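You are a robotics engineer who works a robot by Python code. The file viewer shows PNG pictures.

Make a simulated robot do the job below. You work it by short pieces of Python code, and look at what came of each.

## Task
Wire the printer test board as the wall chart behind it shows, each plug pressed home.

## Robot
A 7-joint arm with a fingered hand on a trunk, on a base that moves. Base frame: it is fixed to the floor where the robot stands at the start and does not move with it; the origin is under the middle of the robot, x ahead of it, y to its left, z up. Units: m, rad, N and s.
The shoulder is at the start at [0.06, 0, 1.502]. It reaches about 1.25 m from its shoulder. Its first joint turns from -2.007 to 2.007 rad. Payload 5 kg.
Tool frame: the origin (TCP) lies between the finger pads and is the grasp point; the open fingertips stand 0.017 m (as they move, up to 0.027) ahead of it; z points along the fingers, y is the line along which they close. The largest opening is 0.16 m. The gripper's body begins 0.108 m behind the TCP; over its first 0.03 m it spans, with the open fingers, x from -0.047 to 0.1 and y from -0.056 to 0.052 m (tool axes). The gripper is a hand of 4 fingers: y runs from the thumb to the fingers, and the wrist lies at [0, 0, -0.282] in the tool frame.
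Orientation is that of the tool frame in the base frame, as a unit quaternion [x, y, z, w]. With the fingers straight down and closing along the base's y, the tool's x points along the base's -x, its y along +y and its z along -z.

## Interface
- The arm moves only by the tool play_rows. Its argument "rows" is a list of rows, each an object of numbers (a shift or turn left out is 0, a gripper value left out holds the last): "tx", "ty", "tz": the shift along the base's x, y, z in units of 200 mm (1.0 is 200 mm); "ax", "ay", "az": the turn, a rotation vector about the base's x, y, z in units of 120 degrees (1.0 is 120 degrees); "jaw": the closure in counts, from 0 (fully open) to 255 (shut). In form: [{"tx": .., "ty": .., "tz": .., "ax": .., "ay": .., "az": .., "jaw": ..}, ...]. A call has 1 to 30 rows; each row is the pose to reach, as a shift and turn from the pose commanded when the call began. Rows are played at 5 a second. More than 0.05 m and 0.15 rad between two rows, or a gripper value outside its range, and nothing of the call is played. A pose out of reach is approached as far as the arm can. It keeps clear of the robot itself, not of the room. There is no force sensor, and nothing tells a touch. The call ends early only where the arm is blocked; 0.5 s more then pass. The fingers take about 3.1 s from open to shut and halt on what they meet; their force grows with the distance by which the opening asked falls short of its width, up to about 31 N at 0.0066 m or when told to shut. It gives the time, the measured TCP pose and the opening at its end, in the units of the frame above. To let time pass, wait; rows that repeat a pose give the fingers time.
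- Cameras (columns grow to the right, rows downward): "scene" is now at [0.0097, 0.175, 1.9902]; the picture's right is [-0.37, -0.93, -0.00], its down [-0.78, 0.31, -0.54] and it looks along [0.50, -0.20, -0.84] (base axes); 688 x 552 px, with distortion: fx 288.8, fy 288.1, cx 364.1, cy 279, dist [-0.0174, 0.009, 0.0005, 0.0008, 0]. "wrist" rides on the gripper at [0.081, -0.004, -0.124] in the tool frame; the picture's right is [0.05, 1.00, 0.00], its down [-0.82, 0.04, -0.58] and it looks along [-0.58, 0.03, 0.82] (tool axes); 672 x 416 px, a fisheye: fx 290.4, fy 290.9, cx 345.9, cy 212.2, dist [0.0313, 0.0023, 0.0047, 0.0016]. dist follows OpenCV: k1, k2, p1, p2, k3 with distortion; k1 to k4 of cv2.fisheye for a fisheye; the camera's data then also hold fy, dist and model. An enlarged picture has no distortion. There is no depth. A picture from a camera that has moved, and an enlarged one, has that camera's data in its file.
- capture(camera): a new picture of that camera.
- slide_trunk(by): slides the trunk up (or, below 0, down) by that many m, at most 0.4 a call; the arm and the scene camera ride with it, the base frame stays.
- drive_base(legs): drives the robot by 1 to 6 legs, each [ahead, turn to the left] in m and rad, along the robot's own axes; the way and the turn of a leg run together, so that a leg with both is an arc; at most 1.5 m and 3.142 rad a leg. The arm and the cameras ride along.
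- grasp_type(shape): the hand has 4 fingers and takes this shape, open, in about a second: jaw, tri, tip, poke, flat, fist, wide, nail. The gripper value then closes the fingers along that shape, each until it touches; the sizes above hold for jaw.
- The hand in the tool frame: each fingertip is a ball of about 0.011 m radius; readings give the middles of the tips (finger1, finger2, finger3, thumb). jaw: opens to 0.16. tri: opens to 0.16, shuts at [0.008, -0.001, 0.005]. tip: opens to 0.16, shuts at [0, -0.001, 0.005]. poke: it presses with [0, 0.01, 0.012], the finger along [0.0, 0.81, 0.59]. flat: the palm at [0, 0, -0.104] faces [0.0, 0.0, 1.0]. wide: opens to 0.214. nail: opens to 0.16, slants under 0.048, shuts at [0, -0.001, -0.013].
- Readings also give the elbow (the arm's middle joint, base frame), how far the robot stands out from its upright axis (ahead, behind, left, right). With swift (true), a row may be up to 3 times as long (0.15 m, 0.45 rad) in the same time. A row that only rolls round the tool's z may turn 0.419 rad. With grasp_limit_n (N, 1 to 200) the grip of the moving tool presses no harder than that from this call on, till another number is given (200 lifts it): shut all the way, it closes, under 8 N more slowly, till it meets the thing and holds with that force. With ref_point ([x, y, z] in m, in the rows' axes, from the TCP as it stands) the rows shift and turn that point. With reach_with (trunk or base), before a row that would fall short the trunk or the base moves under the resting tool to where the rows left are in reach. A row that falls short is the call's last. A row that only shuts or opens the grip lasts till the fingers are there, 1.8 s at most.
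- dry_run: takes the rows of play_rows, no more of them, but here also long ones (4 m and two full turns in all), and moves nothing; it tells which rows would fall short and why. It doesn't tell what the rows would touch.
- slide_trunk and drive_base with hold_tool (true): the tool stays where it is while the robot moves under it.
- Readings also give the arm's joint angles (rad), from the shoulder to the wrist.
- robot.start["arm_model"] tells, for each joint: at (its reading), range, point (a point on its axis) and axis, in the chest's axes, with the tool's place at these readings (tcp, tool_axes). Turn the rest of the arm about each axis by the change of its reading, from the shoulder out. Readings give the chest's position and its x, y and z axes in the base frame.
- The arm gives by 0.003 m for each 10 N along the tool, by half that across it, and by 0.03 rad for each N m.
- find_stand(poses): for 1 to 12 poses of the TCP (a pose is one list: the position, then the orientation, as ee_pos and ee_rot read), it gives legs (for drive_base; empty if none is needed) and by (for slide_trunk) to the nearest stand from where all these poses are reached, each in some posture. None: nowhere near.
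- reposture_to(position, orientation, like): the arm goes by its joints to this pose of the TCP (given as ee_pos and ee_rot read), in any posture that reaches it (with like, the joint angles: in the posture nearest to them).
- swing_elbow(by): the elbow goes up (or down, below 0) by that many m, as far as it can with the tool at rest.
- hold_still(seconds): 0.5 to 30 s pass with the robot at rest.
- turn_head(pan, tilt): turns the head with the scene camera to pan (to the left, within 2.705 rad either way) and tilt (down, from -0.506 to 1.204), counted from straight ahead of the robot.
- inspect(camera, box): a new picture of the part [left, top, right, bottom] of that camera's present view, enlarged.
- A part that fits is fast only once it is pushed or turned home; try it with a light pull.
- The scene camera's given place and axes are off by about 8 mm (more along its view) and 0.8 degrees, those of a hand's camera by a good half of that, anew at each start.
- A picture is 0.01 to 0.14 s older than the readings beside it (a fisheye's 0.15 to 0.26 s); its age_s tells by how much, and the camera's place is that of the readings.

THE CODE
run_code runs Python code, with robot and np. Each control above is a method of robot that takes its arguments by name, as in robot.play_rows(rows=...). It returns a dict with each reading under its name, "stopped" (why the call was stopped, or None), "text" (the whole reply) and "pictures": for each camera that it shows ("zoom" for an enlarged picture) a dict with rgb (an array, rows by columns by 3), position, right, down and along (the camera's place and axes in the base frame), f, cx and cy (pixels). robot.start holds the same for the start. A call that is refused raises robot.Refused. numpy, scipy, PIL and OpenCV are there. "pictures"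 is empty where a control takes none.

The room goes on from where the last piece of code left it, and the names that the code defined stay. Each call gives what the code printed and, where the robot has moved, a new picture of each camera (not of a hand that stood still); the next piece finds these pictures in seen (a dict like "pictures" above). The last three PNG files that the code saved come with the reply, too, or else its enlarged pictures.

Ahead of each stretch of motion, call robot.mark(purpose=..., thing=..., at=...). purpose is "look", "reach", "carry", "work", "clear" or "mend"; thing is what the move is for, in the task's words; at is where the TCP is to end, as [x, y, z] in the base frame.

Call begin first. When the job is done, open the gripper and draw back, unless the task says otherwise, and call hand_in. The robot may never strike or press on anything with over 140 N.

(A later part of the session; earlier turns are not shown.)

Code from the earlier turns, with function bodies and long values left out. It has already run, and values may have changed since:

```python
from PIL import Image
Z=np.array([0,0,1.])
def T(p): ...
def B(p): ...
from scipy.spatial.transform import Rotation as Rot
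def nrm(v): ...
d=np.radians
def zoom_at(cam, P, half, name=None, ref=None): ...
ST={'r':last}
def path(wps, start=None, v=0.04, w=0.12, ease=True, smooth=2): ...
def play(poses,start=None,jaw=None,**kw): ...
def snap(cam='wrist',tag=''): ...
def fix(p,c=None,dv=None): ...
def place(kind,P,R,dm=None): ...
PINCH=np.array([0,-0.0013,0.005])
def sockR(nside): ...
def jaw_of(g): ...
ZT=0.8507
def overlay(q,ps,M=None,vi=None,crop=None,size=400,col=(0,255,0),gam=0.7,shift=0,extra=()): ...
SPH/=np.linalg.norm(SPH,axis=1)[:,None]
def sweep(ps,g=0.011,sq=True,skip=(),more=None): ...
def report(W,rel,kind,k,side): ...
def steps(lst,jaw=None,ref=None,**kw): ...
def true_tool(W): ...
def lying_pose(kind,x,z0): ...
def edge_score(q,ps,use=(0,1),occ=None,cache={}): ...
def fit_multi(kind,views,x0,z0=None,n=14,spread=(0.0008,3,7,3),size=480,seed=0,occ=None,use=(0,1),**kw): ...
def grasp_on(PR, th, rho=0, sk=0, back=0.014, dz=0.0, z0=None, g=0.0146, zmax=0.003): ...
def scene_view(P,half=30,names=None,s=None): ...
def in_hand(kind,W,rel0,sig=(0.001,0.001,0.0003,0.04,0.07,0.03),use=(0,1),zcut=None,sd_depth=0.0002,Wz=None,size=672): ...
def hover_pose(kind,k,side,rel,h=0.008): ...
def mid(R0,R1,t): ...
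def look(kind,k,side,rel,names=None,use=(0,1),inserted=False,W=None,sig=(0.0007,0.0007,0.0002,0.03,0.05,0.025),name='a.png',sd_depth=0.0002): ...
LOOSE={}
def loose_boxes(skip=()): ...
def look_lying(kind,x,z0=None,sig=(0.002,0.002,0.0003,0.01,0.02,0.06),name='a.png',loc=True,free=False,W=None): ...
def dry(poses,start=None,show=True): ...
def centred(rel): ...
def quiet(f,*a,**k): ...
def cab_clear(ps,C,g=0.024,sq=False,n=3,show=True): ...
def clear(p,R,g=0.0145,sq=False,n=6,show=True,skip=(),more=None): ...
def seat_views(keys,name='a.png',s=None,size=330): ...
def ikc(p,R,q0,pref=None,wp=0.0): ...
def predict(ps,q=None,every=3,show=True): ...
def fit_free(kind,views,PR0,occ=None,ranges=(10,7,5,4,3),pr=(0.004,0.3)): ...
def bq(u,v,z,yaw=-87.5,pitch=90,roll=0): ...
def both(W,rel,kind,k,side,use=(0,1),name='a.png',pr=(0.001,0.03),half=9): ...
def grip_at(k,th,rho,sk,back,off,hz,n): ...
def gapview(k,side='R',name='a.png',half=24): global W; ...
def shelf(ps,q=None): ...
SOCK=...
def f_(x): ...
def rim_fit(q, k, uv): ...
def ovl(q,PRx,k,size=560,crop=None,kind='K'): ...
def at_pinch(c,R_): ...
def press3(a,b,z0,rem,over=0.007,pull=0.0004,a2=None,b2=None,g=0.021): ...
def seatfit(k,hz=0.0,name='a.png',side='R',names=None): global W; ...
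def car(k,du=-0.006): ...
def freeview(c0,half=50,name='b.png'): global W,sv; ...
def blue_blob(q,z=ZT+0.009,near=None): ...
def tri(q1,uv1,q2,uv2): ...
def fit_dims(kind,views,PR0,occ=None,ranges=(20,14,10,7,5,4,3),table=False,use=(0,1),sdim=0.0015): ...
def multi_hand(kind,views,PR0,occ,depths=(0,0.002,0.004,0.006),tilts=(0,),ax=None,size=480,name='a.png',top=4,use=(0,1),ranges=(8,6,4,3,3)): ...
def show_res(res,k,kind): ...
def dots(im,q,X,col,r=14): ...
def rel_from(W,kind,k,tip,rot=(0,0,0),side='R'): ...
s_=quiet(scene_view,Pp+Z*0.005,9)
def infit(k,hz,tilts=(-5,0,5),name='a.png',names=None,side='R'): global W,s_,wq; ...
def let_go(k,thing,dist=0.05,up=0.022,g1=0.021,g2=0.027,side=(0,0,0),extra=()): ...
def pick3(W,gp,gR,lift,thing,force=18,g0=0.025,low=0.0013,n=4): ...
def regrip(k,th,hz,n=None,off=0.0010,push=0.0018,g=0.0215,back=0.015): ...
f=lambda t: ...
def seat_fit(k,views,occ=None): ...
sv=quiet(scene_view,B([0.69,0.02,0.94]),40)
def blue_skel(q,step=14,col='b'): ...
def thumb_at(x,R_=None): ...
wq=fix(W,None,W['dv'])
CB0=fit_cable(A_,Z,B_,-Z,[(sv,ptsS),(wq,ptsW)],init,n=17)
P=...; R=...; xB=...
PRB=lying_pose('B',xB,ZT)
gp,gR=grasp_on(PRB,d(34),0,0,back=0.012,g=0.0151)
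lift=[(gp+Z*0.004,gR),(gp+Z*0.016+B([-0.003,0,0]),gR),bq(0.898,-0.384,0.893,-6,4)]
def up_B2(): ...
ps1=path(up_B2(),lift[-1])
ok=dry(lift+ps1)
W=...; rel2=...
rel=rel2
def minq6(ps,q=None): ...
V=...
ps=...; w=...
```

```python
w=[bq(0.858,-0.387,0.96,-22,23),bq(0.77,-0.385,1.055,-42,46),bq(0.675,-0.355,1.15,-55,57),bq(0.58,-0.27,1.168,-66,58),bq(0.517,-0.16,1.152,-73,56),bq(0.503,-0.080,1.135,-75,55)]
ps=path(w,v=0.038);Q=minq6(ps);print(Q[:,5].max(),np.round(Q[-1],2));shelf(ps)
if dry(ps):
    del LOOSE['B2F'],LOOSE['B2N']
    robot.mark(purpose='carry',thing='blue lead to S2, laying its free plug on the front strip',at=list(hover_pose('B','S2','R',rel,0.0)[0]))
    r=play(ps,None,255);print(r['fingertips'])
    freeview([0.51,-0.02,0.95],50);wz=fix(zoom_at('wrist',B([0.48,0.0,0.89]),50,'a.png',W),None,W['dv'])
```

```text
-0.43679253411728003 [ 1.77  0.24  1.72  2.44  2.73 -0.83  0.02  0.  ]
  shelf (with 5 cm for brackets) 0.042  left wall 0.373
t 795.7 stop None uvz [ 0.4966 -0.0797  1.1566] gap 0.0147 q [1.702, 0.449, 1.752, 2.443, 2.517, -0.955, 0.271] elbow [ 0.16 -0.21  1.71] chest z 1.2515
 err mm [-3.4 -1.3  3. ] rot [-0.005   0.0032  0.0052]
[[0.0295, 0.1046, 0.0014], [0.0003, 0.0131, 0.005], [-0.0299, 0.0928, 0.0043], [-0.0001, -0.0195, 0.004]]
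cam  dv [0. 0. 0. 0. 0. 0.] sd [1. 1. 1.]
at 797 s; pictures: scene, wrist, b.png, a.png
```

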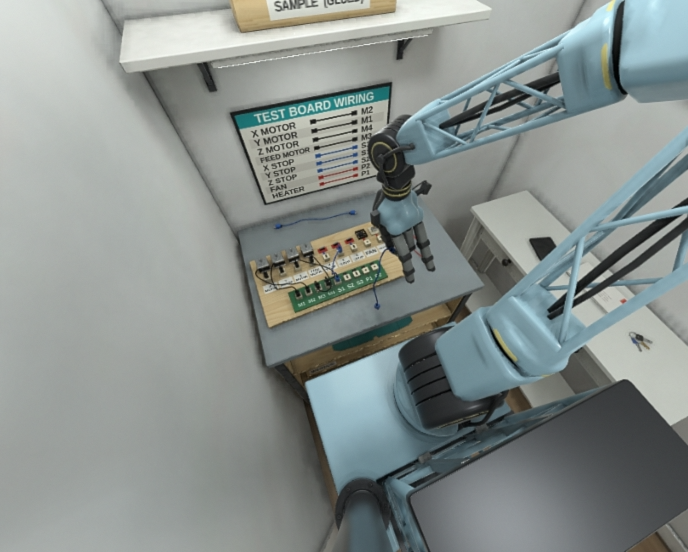

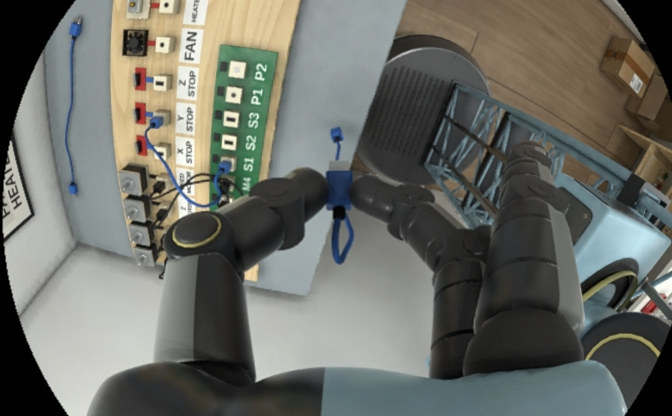

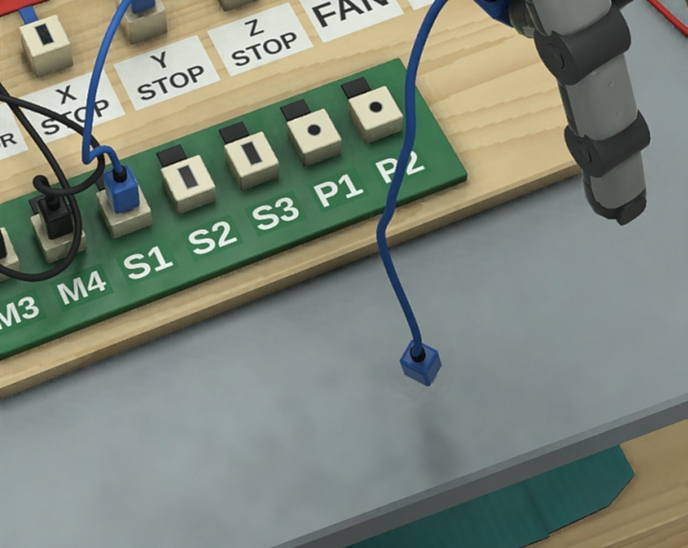

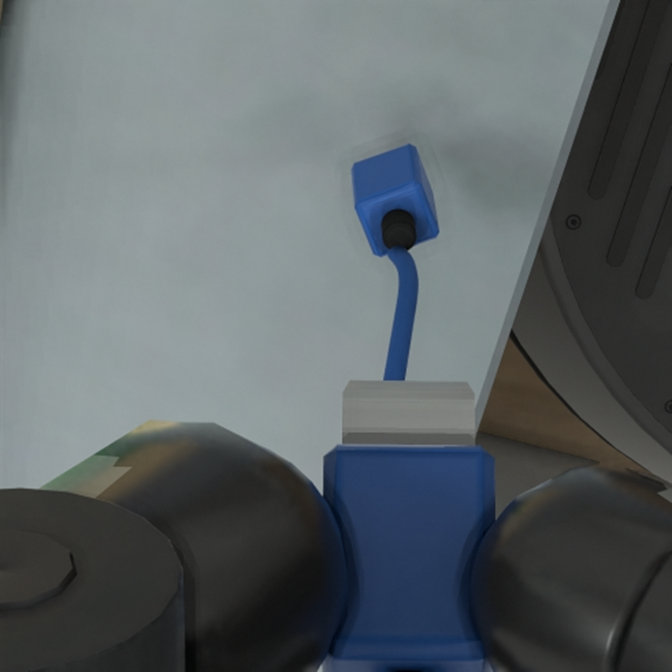

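```python
def hang_fit(kind,uvS,uvW,sv,wz):
    c0,e_=tri(sv,uvS,wz,uvW);print(T(c0),round(e_,4))
    s1_=quiet(scene_view,c0,9);w1_=fix(zoom_at('wrist',c0,20,None,W),None,W['dv']);res=[]
    for yw in (0,25,50,75,100,125,150):
        R0_=Rot.from_rotvec(Z*d(yw)).as_matrix()@sockR('R')
        try: PRf=quiet(fit_free,kind,[s1_,w1_],(c0+R0_[:,0]*0.01,R0_),ranges=(20,12,8,5,4,3),pr=(0.006,0.4))
        except Exception: continue
        res.append((sum(edge_score(q,place(kind,*PRf),(0,1),None) for q in (s1_,w1_)),PRf))
    res.sort(key=lambda a:-a[0])
    for sc,PRf in res[:3]: print(round(sc),T(PRf[0]),'axis',np.round(T(PRf[1][:,0]),2),'z',np.round(T(PRf[1][:,2]),2))
    Image.fromarray(np.hstack([overlay(q,place(kind,*res[0][1]),size=400) for q in (s1_,w1_)])).save('a.png');return res[0][1]
PRh=hang_fit('B',(420,362),(395,198),sv,wz)
P,R=true_tool(W);print('held plug',T(P+R@rel[0]))
```

```text
[ 0.4763 -0.0424  0.9099] 0.006
Traceback (most recent call last):
  File "code545", line 12, in <module>
    PRh=hang_fit('B',(420,362),(395,198),sv,wz)
  File "code545", line 11, in hang_fit
    Image.fromarray(np.hstack([overlay(q,place(kind,*res[0][1]),size=400) for q in (s1_,w1_)])).save('a.png');return res[0][1]
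                                                     ~~~^^^
IndexError: list index out of range
at 800 s; pictures: 3093_zoom.png, 3094_zoom.png, 3095_zoom.png
```

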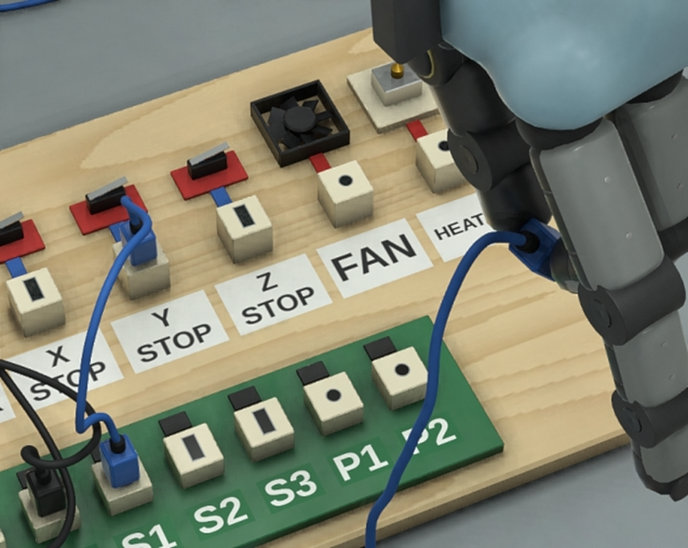

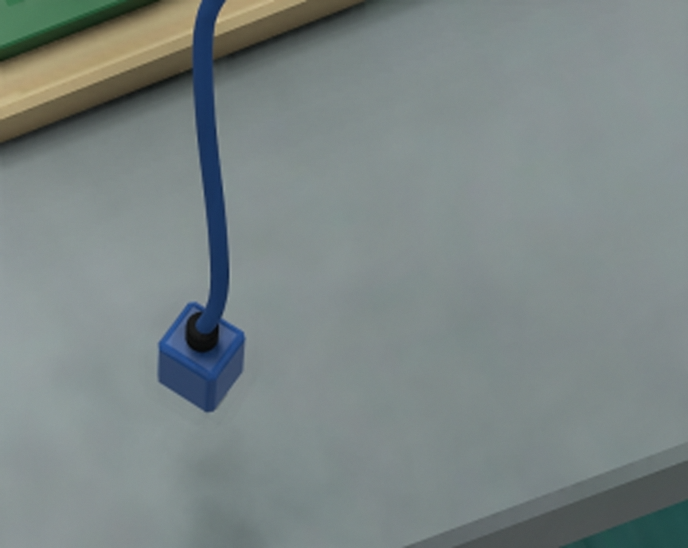

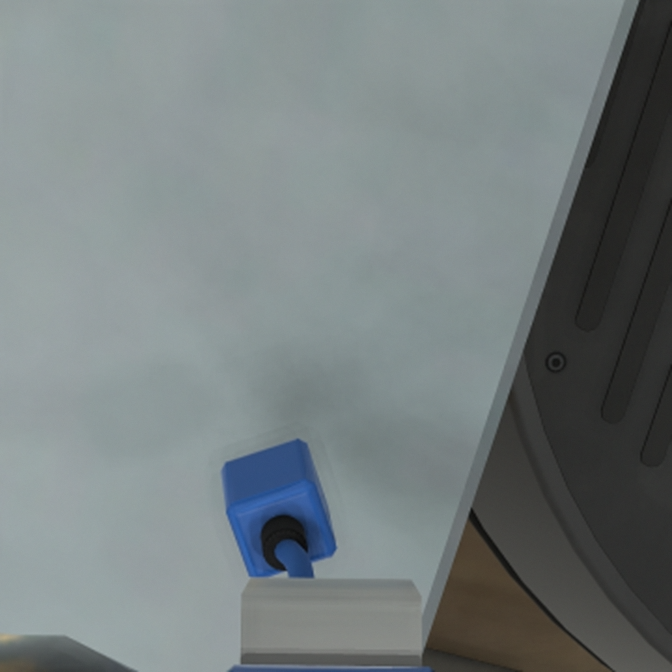

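```python
def clay(k,h=0.010,kind='B',du=0.0):
    dv=SOCK[k][1]-SOCK['S1'][1];uu=SOCK[k][0]
    return [bq(0.503+du,-0.035+dv,1.12,-75,55),bq(0.502+du,-0.02+dv,1.095,-77,56),bq(0.505+du,0.005+dv,1.06,-79,58),bq(0.52+du,0.022+dv,1.02,-82,63),bq(0.562,0.033+dv,0.982,-85,72),bq(0.608,0.034+dv,0.95,-87,83),bq(uu-0.001,0.043+dv,0.924,-88,89),hover_pose(kind,k,'R',rel,h)]
ps=path(clay('S2'),v=0.022,w=0.11);Q=minq6(ps);print(np.round(Q[::6],2));sweep(ps,0.014,True);cab_clear(ps,CB0,0.014,True,2);print(len(ps))
if dry(ps):
    r=play(ps+[ps[-1]],None,255);print(r['fingertips'])
    sv=quiet(scene_view,B([0.55,0.03,0.90]),50);Image.fromarray(sv['rgb']).save('b.png')
    W,rel=look('B','S2','R',rel);rel_b=both(W,rel,'B','S2','R',name='c.png',pr=(0.002,0.05))
```

```text
[[ 1.66  0.44  1.71  2.45  2.51 -0.93  0.28  0.  ]
 [ 1.16  0.58  1.22  2.48  2.37 -0.68  0.58  0.  ]
 [ 1.15  1.04  1.09  2.21  2.4  -0.68  0.39  0.  ]]
  min clearance [((18.5, 'thtip', 'S2'), 15), ((24.1, 'thtip', 'S2'), 14), ((36.9, 'thtip', 'S2'), 13)]
  cable [(np.float64(14.1), 14, 'thpip', [0.699, 0.01, 0.982]), (np.float64(14.8), 13, 'thpip', [0.694, 0.011, 0.986])]
16
t 803.9 stop None uvz [0.6291 0.0128 0.9236] gap 0.0141 q [1.133, 1.176, 1.07, 2.161, 2.37, -0.661, 0.375] elbow [ 0.39 -0.41  1.42] chest z 1.2522
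 err mm [2.8 4.8 0.7] rot [ 0.007   0.0018 -0.0021]
[[0.0303, 0.1023, 0.0021], [0.0004, 0.0131, 0.0048], [-0.0304, 0.0946, 0.0047], [-0.0001, -0.0195, 0.004]]
search 0.51 (next -) [  0.3   0.3   0.1  20.5 -26.1 -40.3]
d [-0.12 -0.05  0.19  3.06 -2.72 -2.77] depth 0.22 rms 0.61 n 185
 theta 34.1 rho 1.8 skew 1.8  pinch in plug mm [-12.7  -1.2   6.3] tip in tool [ 8.24 -3.42 28.29]
cam  P1:24/0.09 S3:26/0.05 ZS:27/0.09 S2:26/0.02 XS:30/0.05 dv [ 0.04 -1.25  0.79 -0.39  0.92  2.36] sd [0.16 0.13 0.13]
tip - socket mm [ 1.48  4.31 10.15] front [ 1.88  4.53 19.14] rot err deg [-1.4   2.53 -1.44]
 theta 32.6 rho 0.4 skew 0.6  pinch in plug mm [-12.7  -1.7   5.6] tip in tool [ 8.26 -3.28 28.2 ]
tip - socket mm [ 1.4   4.19 10.22] front [ 1.99  4.18 19.2 ] rot err deg [ 0.05  3.79 -0.12]
at 804 s; pictures: scene, wrist, b.png, a.png, c.png
```

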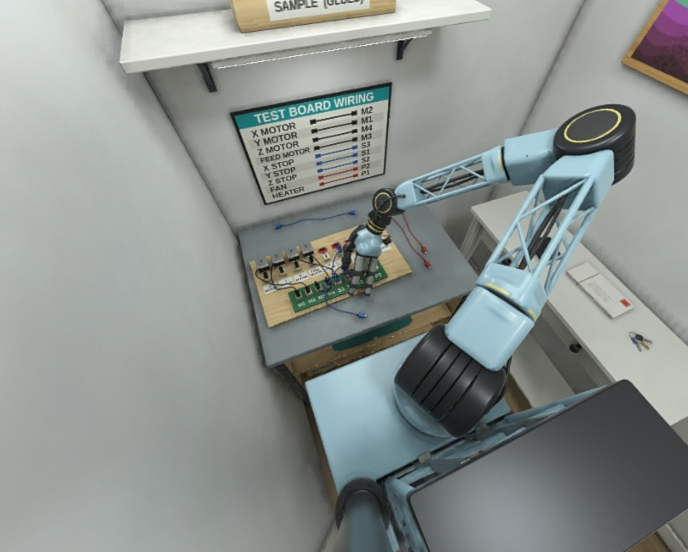

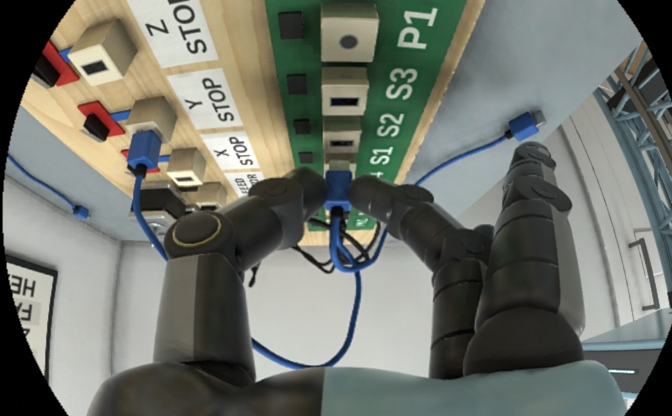

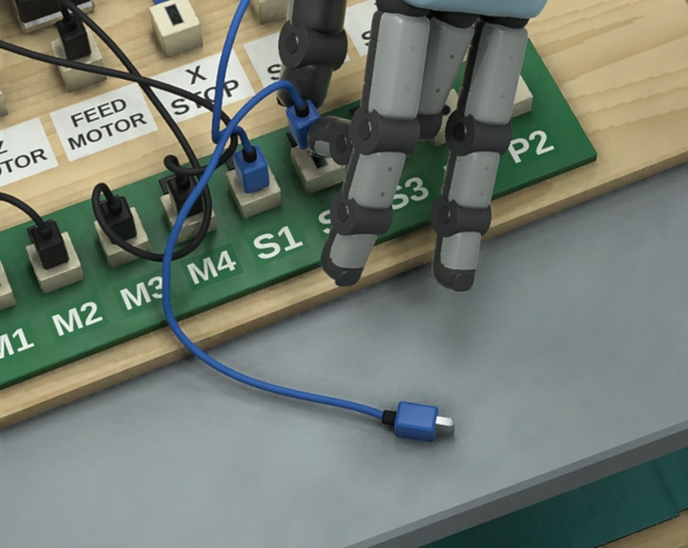

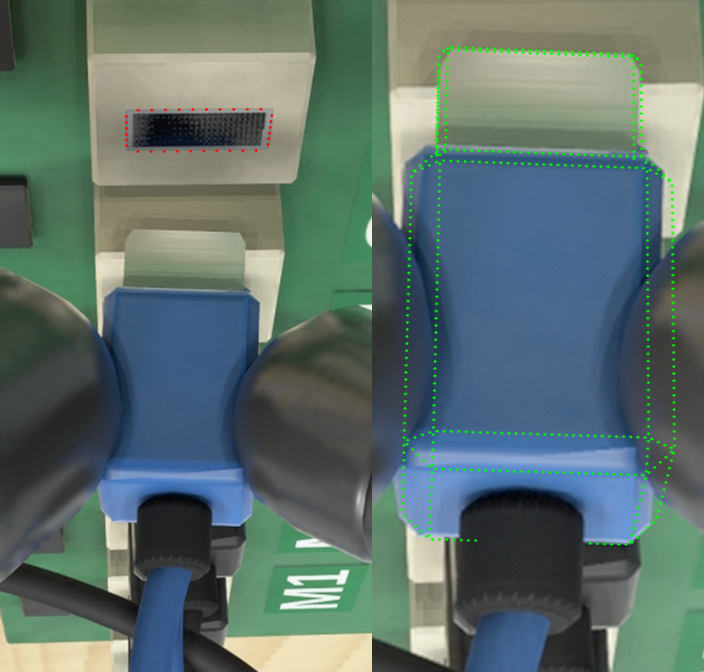

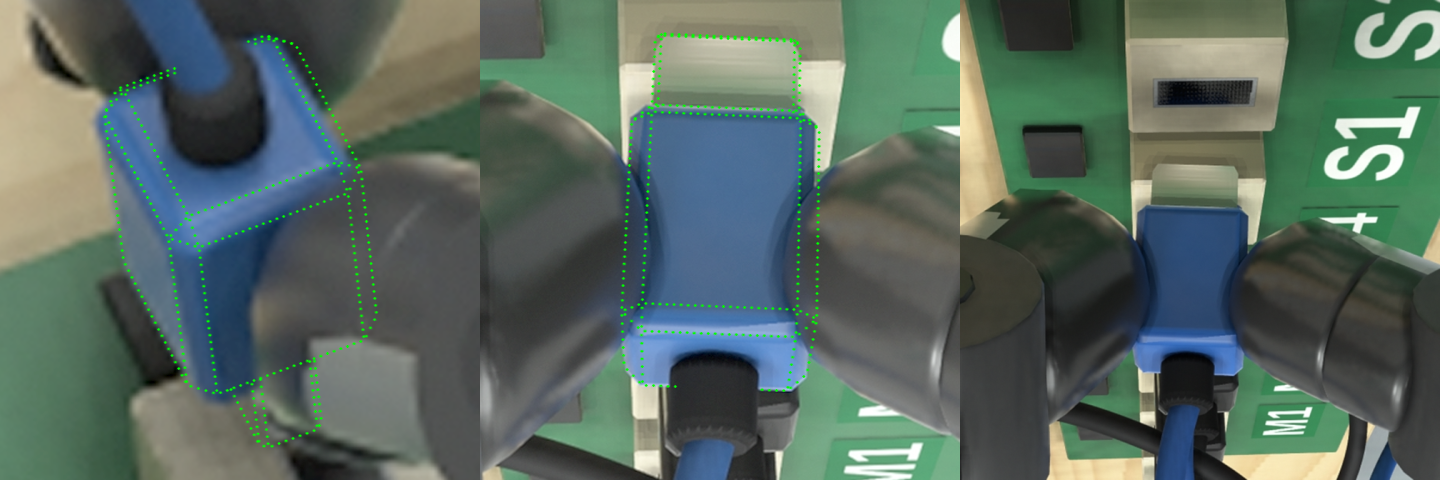

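```python
rel=rel_from(W,'B','S2',(1.4,4.45,10.1),(-0.4,3.3,-0.5))
robot.mark(purpose='work',thing='blue plug into S2',at=list(hover_pose('B','S2','R',rel,-0.009)[0]))
def enter2(W,rel,kind,k,depth=0.0055,gr=0.85,side='R'):
    e,er,tip=report(W,rel,kind,k,side);P,R=true_tool(W);a,b=-e[0],-e[1];rr=np.array(-er*gr);h=e[2]
    L=[(a*0.75,b*0.75,max(0.005,h*0.65)-h,*(rr*0.7)),(a,b,0.003-h,*rr),(a,b,0.0015-h,*rr),(a,b,-0.001-h,*rr),(a,b,-depth*0.7-h,*rr),(a,b,-depth-h,*rr)]
    return steps(L,ref=tip-P)
r=enter2(W,rel,'B','S2');print(r['fingertips'])
PRf=infit('S2',0.0048,tilts=(0,))
```

```text
theta 33.1 rho 0.8 skew 1.1  pinch in plug mm [-12.8  -1.5   6. ] tip in tool [ 8.12 -3.32 28.44]
tip - socket mm [ 1.4   4.45 10.1 ] front [ 1.92  4.51 19.08] rot err deg [-0.4  3.3 -0.5]
t 805.6 stop None uvz [0.6261 0.0059 0.9085] gap 0.0134 q [1.15, 1.189, 1.044, 2.18, 2.323, -0.609, 0.356] elbow [ 0.38 -0.41  1.42] chest z 1.2522
[[0.0303, 0.1023, 0.0021], [0.0001, 0.0114, 0.0044], [-0.0304, 0.0946, 0.0047], [0.0005, -0.0189, 0.0045]]
cam  P1:26/0.08 S3:26/0.05 ZS:27/0.11 S2:22/0.02 XS:27/0.04 dv [-0.5  -0.45  0.27 -0.28  1.4   0.19] sd [0.15 0.11 0.14]
[ 96. 314.] front [-0.1 -1.7  6.7] rot [-0.2  2.   3.9]
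[ 97. 286.] front [-0.2 -1.1  6.3] rot [-0.6 -0.5 -1. ]
[106. 161.] front [ 0.  -0.8  3.4] rot [4.4 3.8 5.8]
pinch [-1.7 -8.4 17.9]
at 806 s; pictures: scene, wrist, a.png
```

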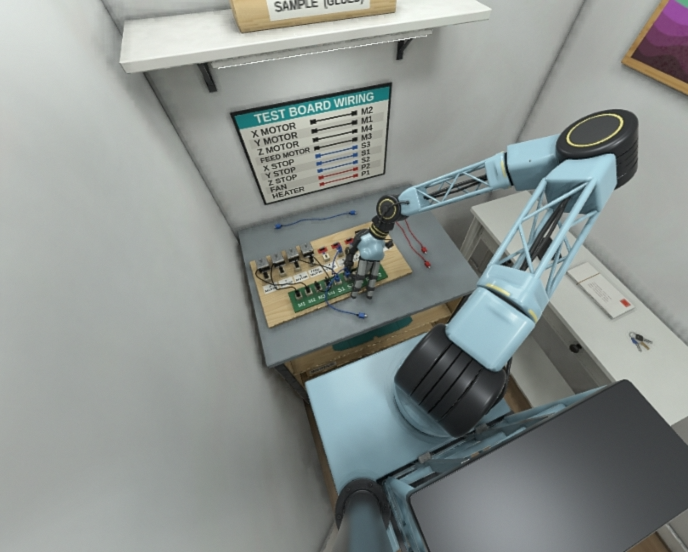

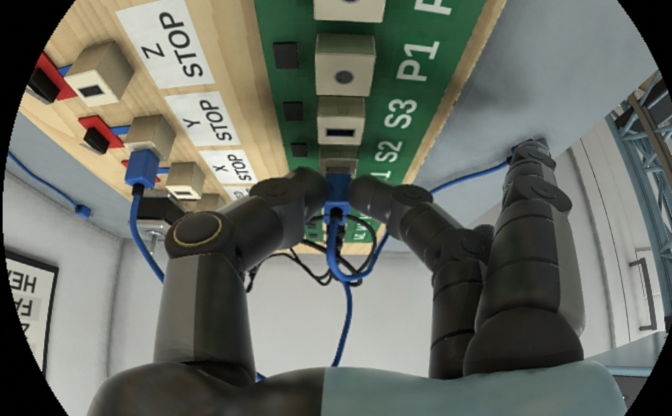

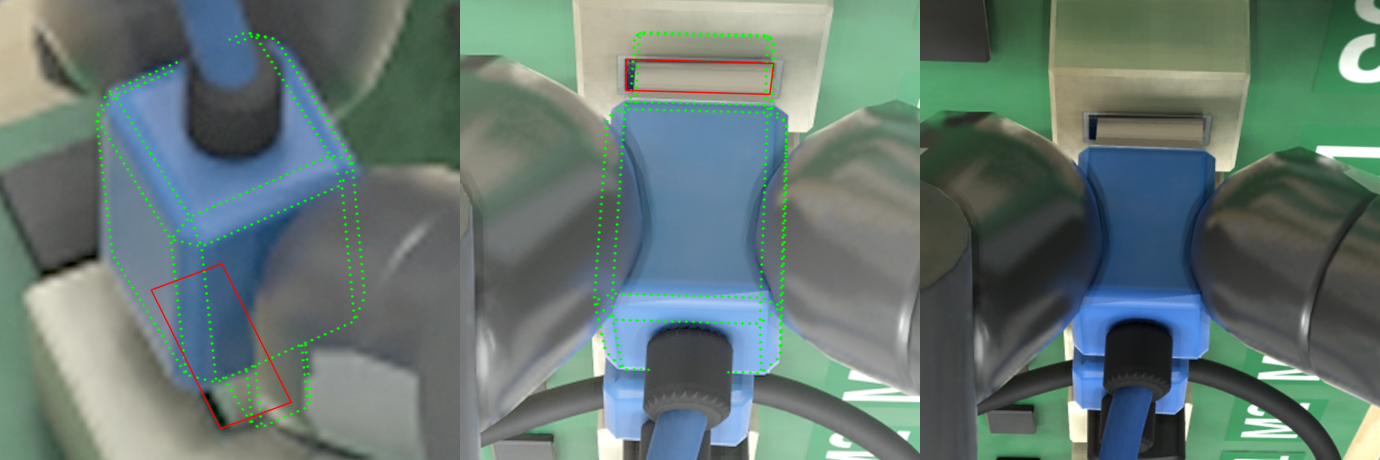

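```python
def regrip(k,th,hz,n,off=0.0010,push=(0,0,-0.0015),g=0.0215,back=0.015,sag=0.002):
    P,R=true_tool(W);g2=grip_at(k,th,0,0,back,off,hz+sag,n);pu=B(push);pc0=P+R@PINCH+pu*np.array([1,1,0.2]);pc1=g2[0]+g2[1]@PINCH
    ps=[(P+pu,R),(P+pu*np.array([1,1,0.2]),R)]+[at_pinch(pc0+(pc1-pc0)*a,mid(R,g2[1],b)) for a,b in ((0.05,0.3),(0.55,0.75),(1,1),(1,1))]
    return play(ps,(P,R),[255]+[jaw_of(g)]*5)
r=regrip('S2',33,0.005,sockR('R')[:,2],push=(0.0003,0.0018,-0.0014),g=0.022);print(r['fingertips'])
PRf=infit('S2',0.0048,tilts=(0,))
```

```text
t 807.3 stop None uvz [0.6283 0.012  0.9109] gap 0.0207 q [1.145, 1.173, 1.04, 2.201, 2.304, -0.562, 0.379] elbow [ 0.38 -0.41  1.43] chest z 1.2522
 err mm [ 1.  -1.1 -2.7] rot [-0.0051  0.0027  0.0017]
[[0.03, 0.1176, -0.0094], [0.0004, 0.0215, 0.0059], [-0.0287, 0.1204, -0.0098], [-0.0006, -0.0236, 0.004]]
cam  P1:27/0.09 S3:32/0.06 ZS:30/0.09 S2:21/0.01 XS:27/0.05 dv [ 0.52 -0.62  0.82 -0.59  1.71  0.41] sd [0.14 0.11 0.13]
[203. 608.] front [-0.2  1.2  2.2] rot [-2.7  2.   1.9]
[142. 633.] front [ 0.1 -0.1  6.9] rot [0.3 2.2 2. ]
[186. 513.] front [-0.2  2.4  4. ] rot [3.9 2.2 1.7]
pinch [-0.2 -1.6 20.1]
at 807 s; pictures: scene, wrist, a.png
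```

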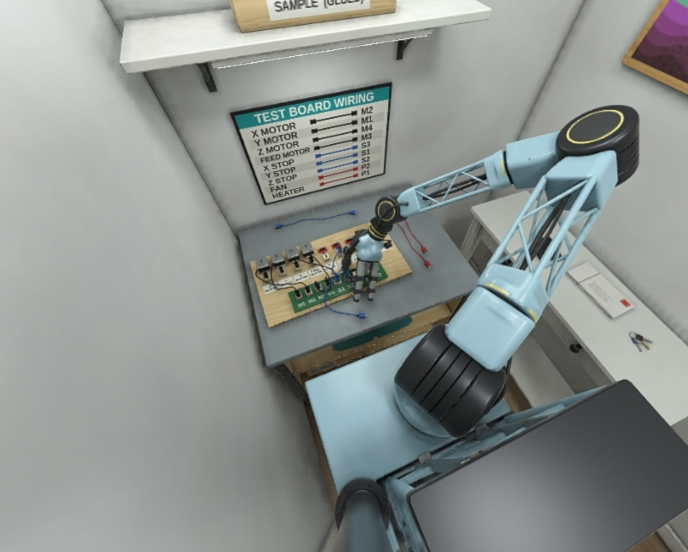

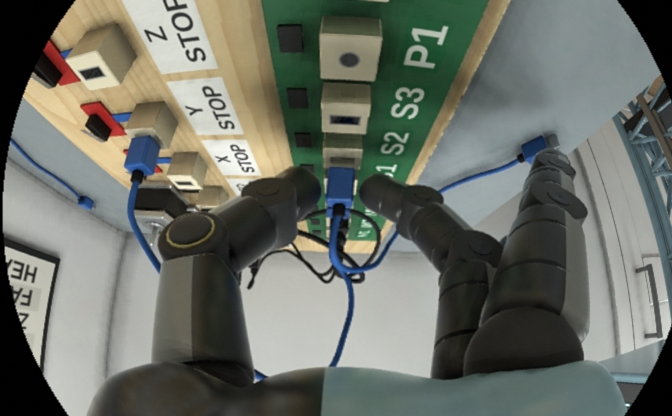

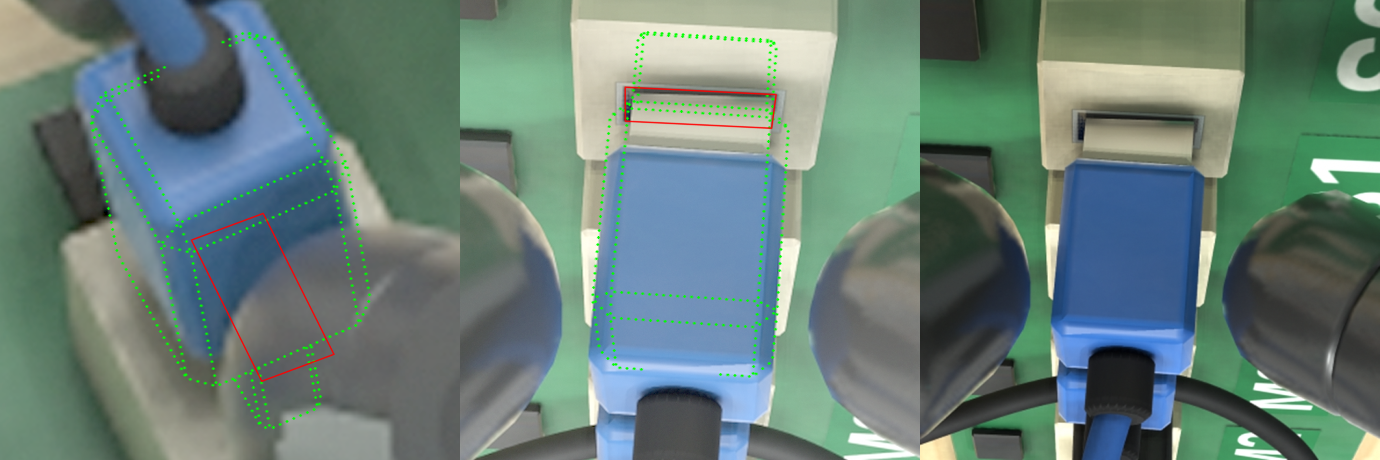

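```python
P,R=true_tool(W);ft=np.array(W['rd']['fingertips']);occ=[P+R@ft[3]+SPH*0.0145,P+R@ft[1]+SPH*0.0125];res=[]
for h in (0.005,0.0062,0.0074):
    for tl in (-10,-5,0):
        Rr=Rot.from_rotvec(B([d(tl),d(2),0])).as_matrix()@sockR('R');PR0=(B(SOCK['S2'])-Rr[:,0]*h,Rr)
        PRf=quiet(fit_free,'B',[s_,wq],PR0,occ=occ,ranges=(10,7,5,4,3));res.append(([edge_score(q,place('B',*PRf),(0,),occ) for q in (s_,wq)],PRf))
res.sort(key=lambda a:-sum(a[0]))
for sc,PRf in res[:4]: print(np.round(sc),'front',np.round((T(PRf[0])-SOCK['S2'])*1000,1),'rot',np.round(np.degrees(T(Rot.from_matrix(PRf[1]@sockR('R').T).as_rotvec())),1))
Image.fromarray(np.hstack([ovl(q,res[0][1],'S2',kind='B',size=500) for q in (s_,wq)])).save('a.png')
```

```text
[225. 764.] front [-0.1  1.5  6.1] rot [-4.2  2.   1.5]
[225. 764.] front [-0.1  1.5  6.1] rot [-4.2  2.   1.5]
[216. 736.] front [-0.1  1.1  5.3] rot [-5.9  1.9  1.8]
[216. 735.] front [-0.1  1.   5.3] rot [-5.9  2.   2.1]
at 807 s; pictures: a.png
```

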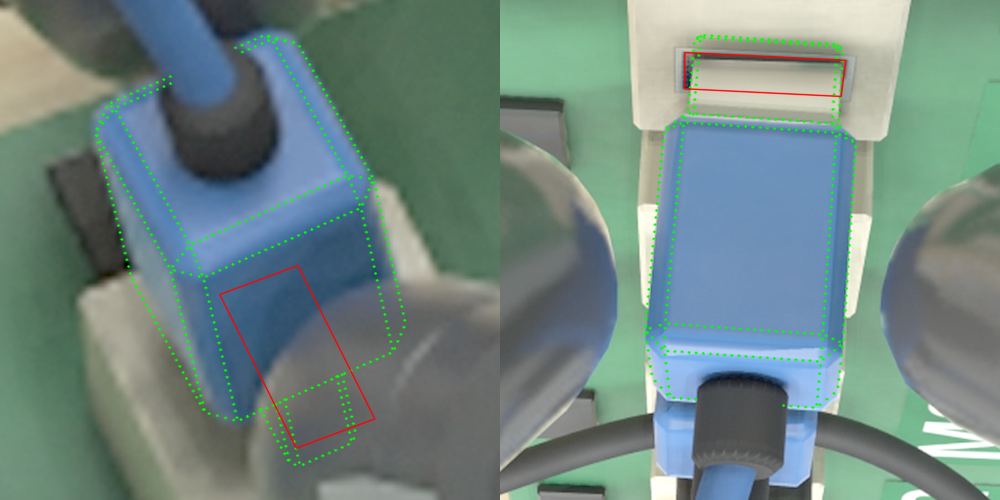

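```python
def press4(k,PRf,n,back=0.015,off=0.001,over=0.0072,pull=0.0002,comp=3.0,g=0.020,force=31,side='R',pre=True):
    # pinch the standing plug in its middle, stand it upright about the mouth, press it home, end with a light pull
    P,R=true_tool(W);Pp,Rp=PRf;a=Rp[:,0];c=Pp-a*back+n*off;G=(c-R@PINCH,R);M=B(SOCK[k]);rem=(Pp-M)[2]
    er=np.cross(a,-Z);th=-R[:,1].copy();th[2]=0;er=er+np.cross(Z,nrm(th))*d(comp);dR=Rot.from_rotvec(er).as_matrix()
    m0=Pp+a*rem/-a[2];sh=M-m0
    def at(f,dz): r_=Rot.from_rotvec(er*f).as_matrix();return m0+sh*f+r_@(G[0]-m0)+Z*dz,r_@R
    ps=([G] if pre else [])+[G,at(0.15,-0.0002),at(0.6,-0.0005),at(1,-rem*0.4),at(1,-rem*0.9),at(1,-rem-over*0.6),at(1,-rem-over),at(1,-rem-over),at(1,-rem-over*0.5),at(1,-rem+pull),at(1,-rem+pull)]
    print('shift',np.round(T(G[0]-P)*1000,1),'rem %.1f'%(rem*1000),'turn',np.round(np.degrees(T(er)),1),'end pinch',np.round((T(ps[-1][0]+ps[-1][1]@PINCH)-SOCK[k])*1000,1))
    robot.mark(purpose='work',thing=k+' plug, press home',at=list(ps[-1][0]))
    return play(ps,(P,R),([jaw_of(g)] if pre else [])+[255]*11,grasp_limit_n=force)
r=press4('S2',res[0][1],sockR('R')[:,2]);print(r['fingertips'])
gapview('S2',half=20);seat_views(['S1','S2','YS'],'b.png')
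```

```text
shift [0.7 3.2 0.9] rem 6.1 turn [4.1 1.  0. ] end pinch [ 1.1 -1.  15.1]
t 811.3 stop None uvz [0.6273 0.0125 0.9043] gap 0.0118 q [1.185, 1.255, 1.061, 2.173, 2.334, -0.604, 0.316] elbow [ 0.37 -0.43  1.39] chest z 1.2521
 err mm [-1.1 -0.3 -2.2] rot [ 0.0029 -0.0022 -0.    ]
[[0.0296, 0.0954, 0.0041], [0.0002, 0.0155, 0.0063], [-0.0304, 0.0942, 0.005], [0.0002, -0.0165, 0.0028]]
cam  P1:26/0.09 S3:28/0.04 ZS:31/0.08 S2:14/0.01 XS:26/0.03 dv [ 0.28 -1.38  1.04 -0.32  1.7   2.98] sd [0.15 0.1  0.14]
now pinch [ 0.5  0.5 13.2] [(2.8, 'thtip', 'S2'), (3.6, 'f2tip', 'S2'), (16.5, 'thtip', 'S3'), (16.6, 'thtip', 'pcb')]
at 811 s; pictures: scene, wrist, a.png, b.png
```

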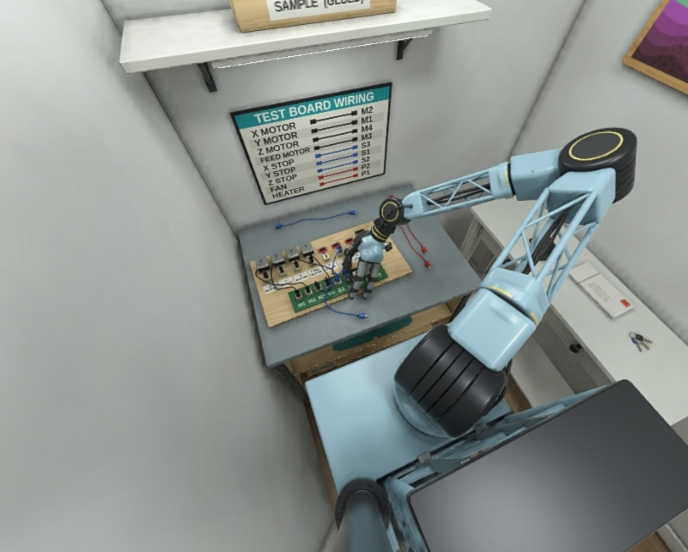

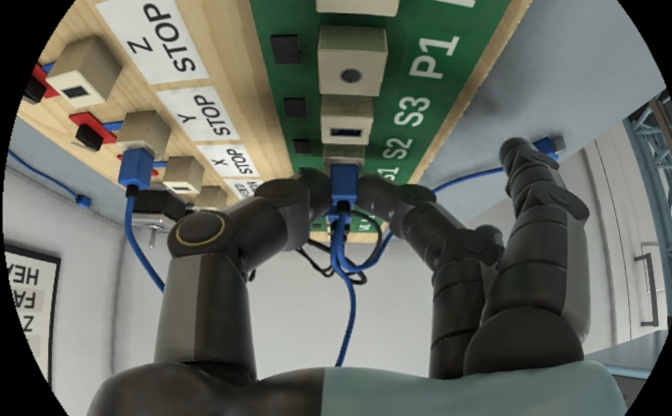

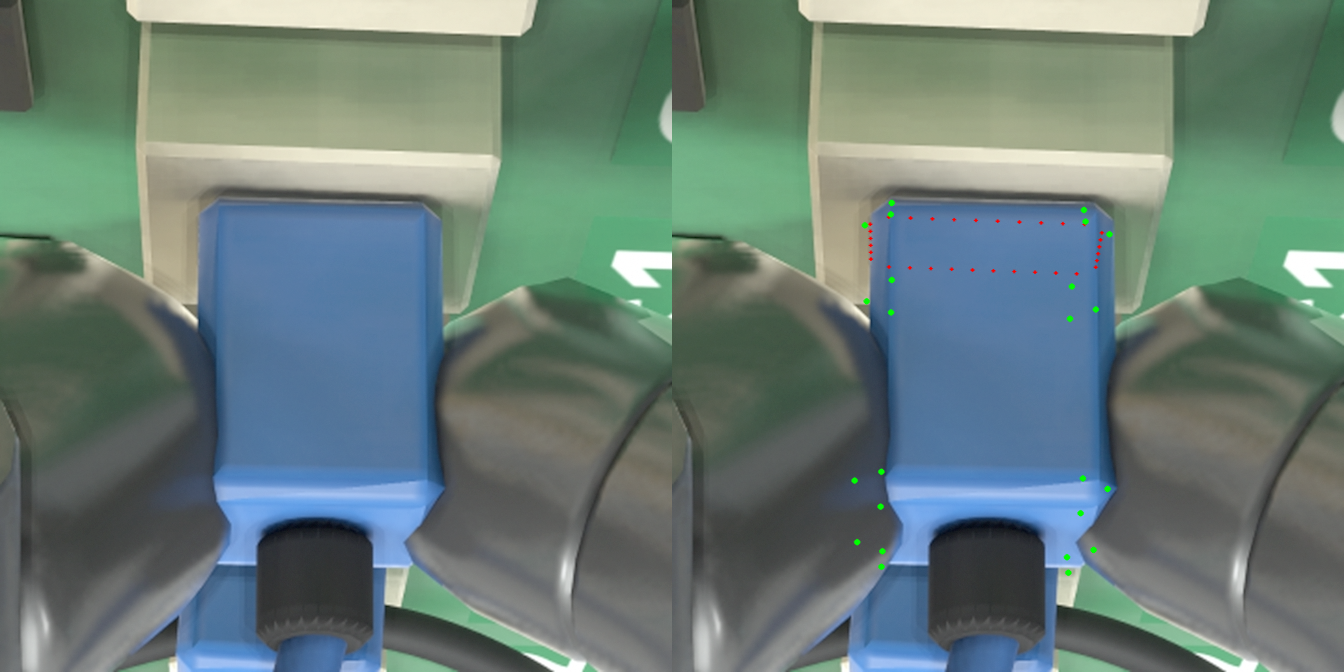

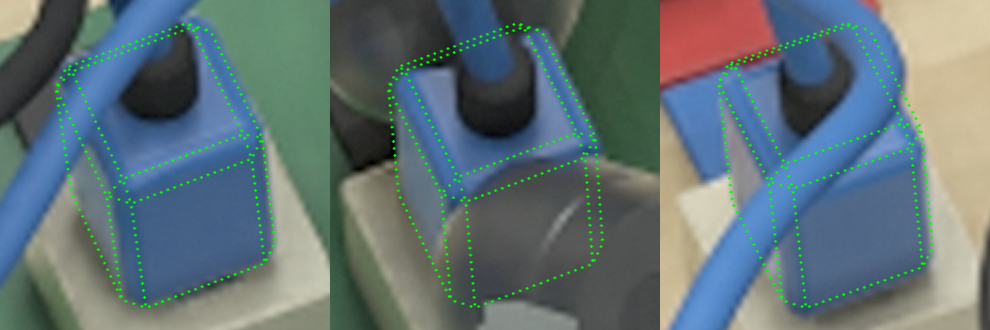

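```python
r=let_go('S2','blue plug in S2')
gapview('S2',half=18)
sv=quiet(scene_view,B([0.56,0.04,0.90]),45);Image.fromarray(sv['rgb']).save('b.png')
bl=blue_blob(sv);print(bl);c0=B(min(bl,key=lambda x:x[0]));s1_=quiet(scene_view,c0,9);w1_=fix(zoom_at('wrist',c0,30,None,W),None,W['dv'])
x0=np.array([T(c0)[0]-0.003,T(c0)[1]-0.008,0,d(-120),0,d(90)])
xF,PRF,im=fit_multi('B',[s1_,w1_],x0,ZT,n=8,spread=(0.0015,4,3,3));Image.fromarray(im).save('c.png')
print([p[:2] for p in blue_skel(sv,30) if p[2]<6]);print([p[:2] for p in blue_skel(W,18) if p[2]<4.5])
```

```text
min clearance [((10.9, 'thtip', 'bootS2'), 0), ((28.8, 'thtip', 'bootS2'), 1), ((41.9, 'thtip', 'bootS2'), 2)]
t 813.8 stop None uvz [ 0.6304 -0.0167  0.9674] gap 0.0259 q [1.283, 1.208, 1.182, 2.166, 2.416, -0.733, 0.274] elbow [ 0.33 -0.44  1.42] chest z 1.2522
 err mm [1.3 0.9 1.3] rot [-0.0028 -0.0035  0.0005]
cam  P1:25/0.11 S3:26/0.05 ZS:26/0.12 XS:30/0.07 dv [-0.37  0.05  1.35 -1.02  1.29  0.47] sd [0.24 0.17 0.19]
now pinch [  3.5 -30.8  76.7] [(45.4, 'f2tip', 'bootS2'), (45.9, 'thtip', 'bootS2'), (50.6, 'f2tip', 'plugS2'), (50.7, 'thtip', 'plugS2')]
[[0.648, 0.009, 0.86], [0.647, 0.047, 0.86], [0.481, 0.021, 0.86]]
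scores [(1395, [-117.0, 0.0, 90.0]), (1393, [-117.0, 0.0, 90.0]), (1371, [-116.0, 0.0, 91.0]), (1364, [-117.0, 0.0, 92.0])]
front [0.4759 0.0119 0.8582] yaw,pitch,roll [-117.2    0.4   90.5] lift -0.05
[(257, 137), (226, 127), (220, 192), (200, 216), (184, 245), (190, 372), (214, 392), (241, 407), (246, 0), (235, 37), (229, 67), (171, 285), (169, 315), (270, 418), (300, 425), (330, 429), (360, 433), (390, 438), (238, 164), (173, 345), (308, 97), (281, 113), (333, 115)]
[(163, 81), (180, 154), (190, 173), (284, 273), (300, 283), (318, 288), (488, 119), (201, 188), (355, 194), (213, 202), (352, 215), (264, 256), (29, 87), (41, 101), (51, 116), (470, 127), (182, 132), (453, 133), (436, 140), (419, 149), (402, 161), (340, 274), (200, 119), (64, 132), (90, 151), (353, 233), (349, 251)]
at 814 s; pictures: scene, wrist, a.png, b.png, c.png
```

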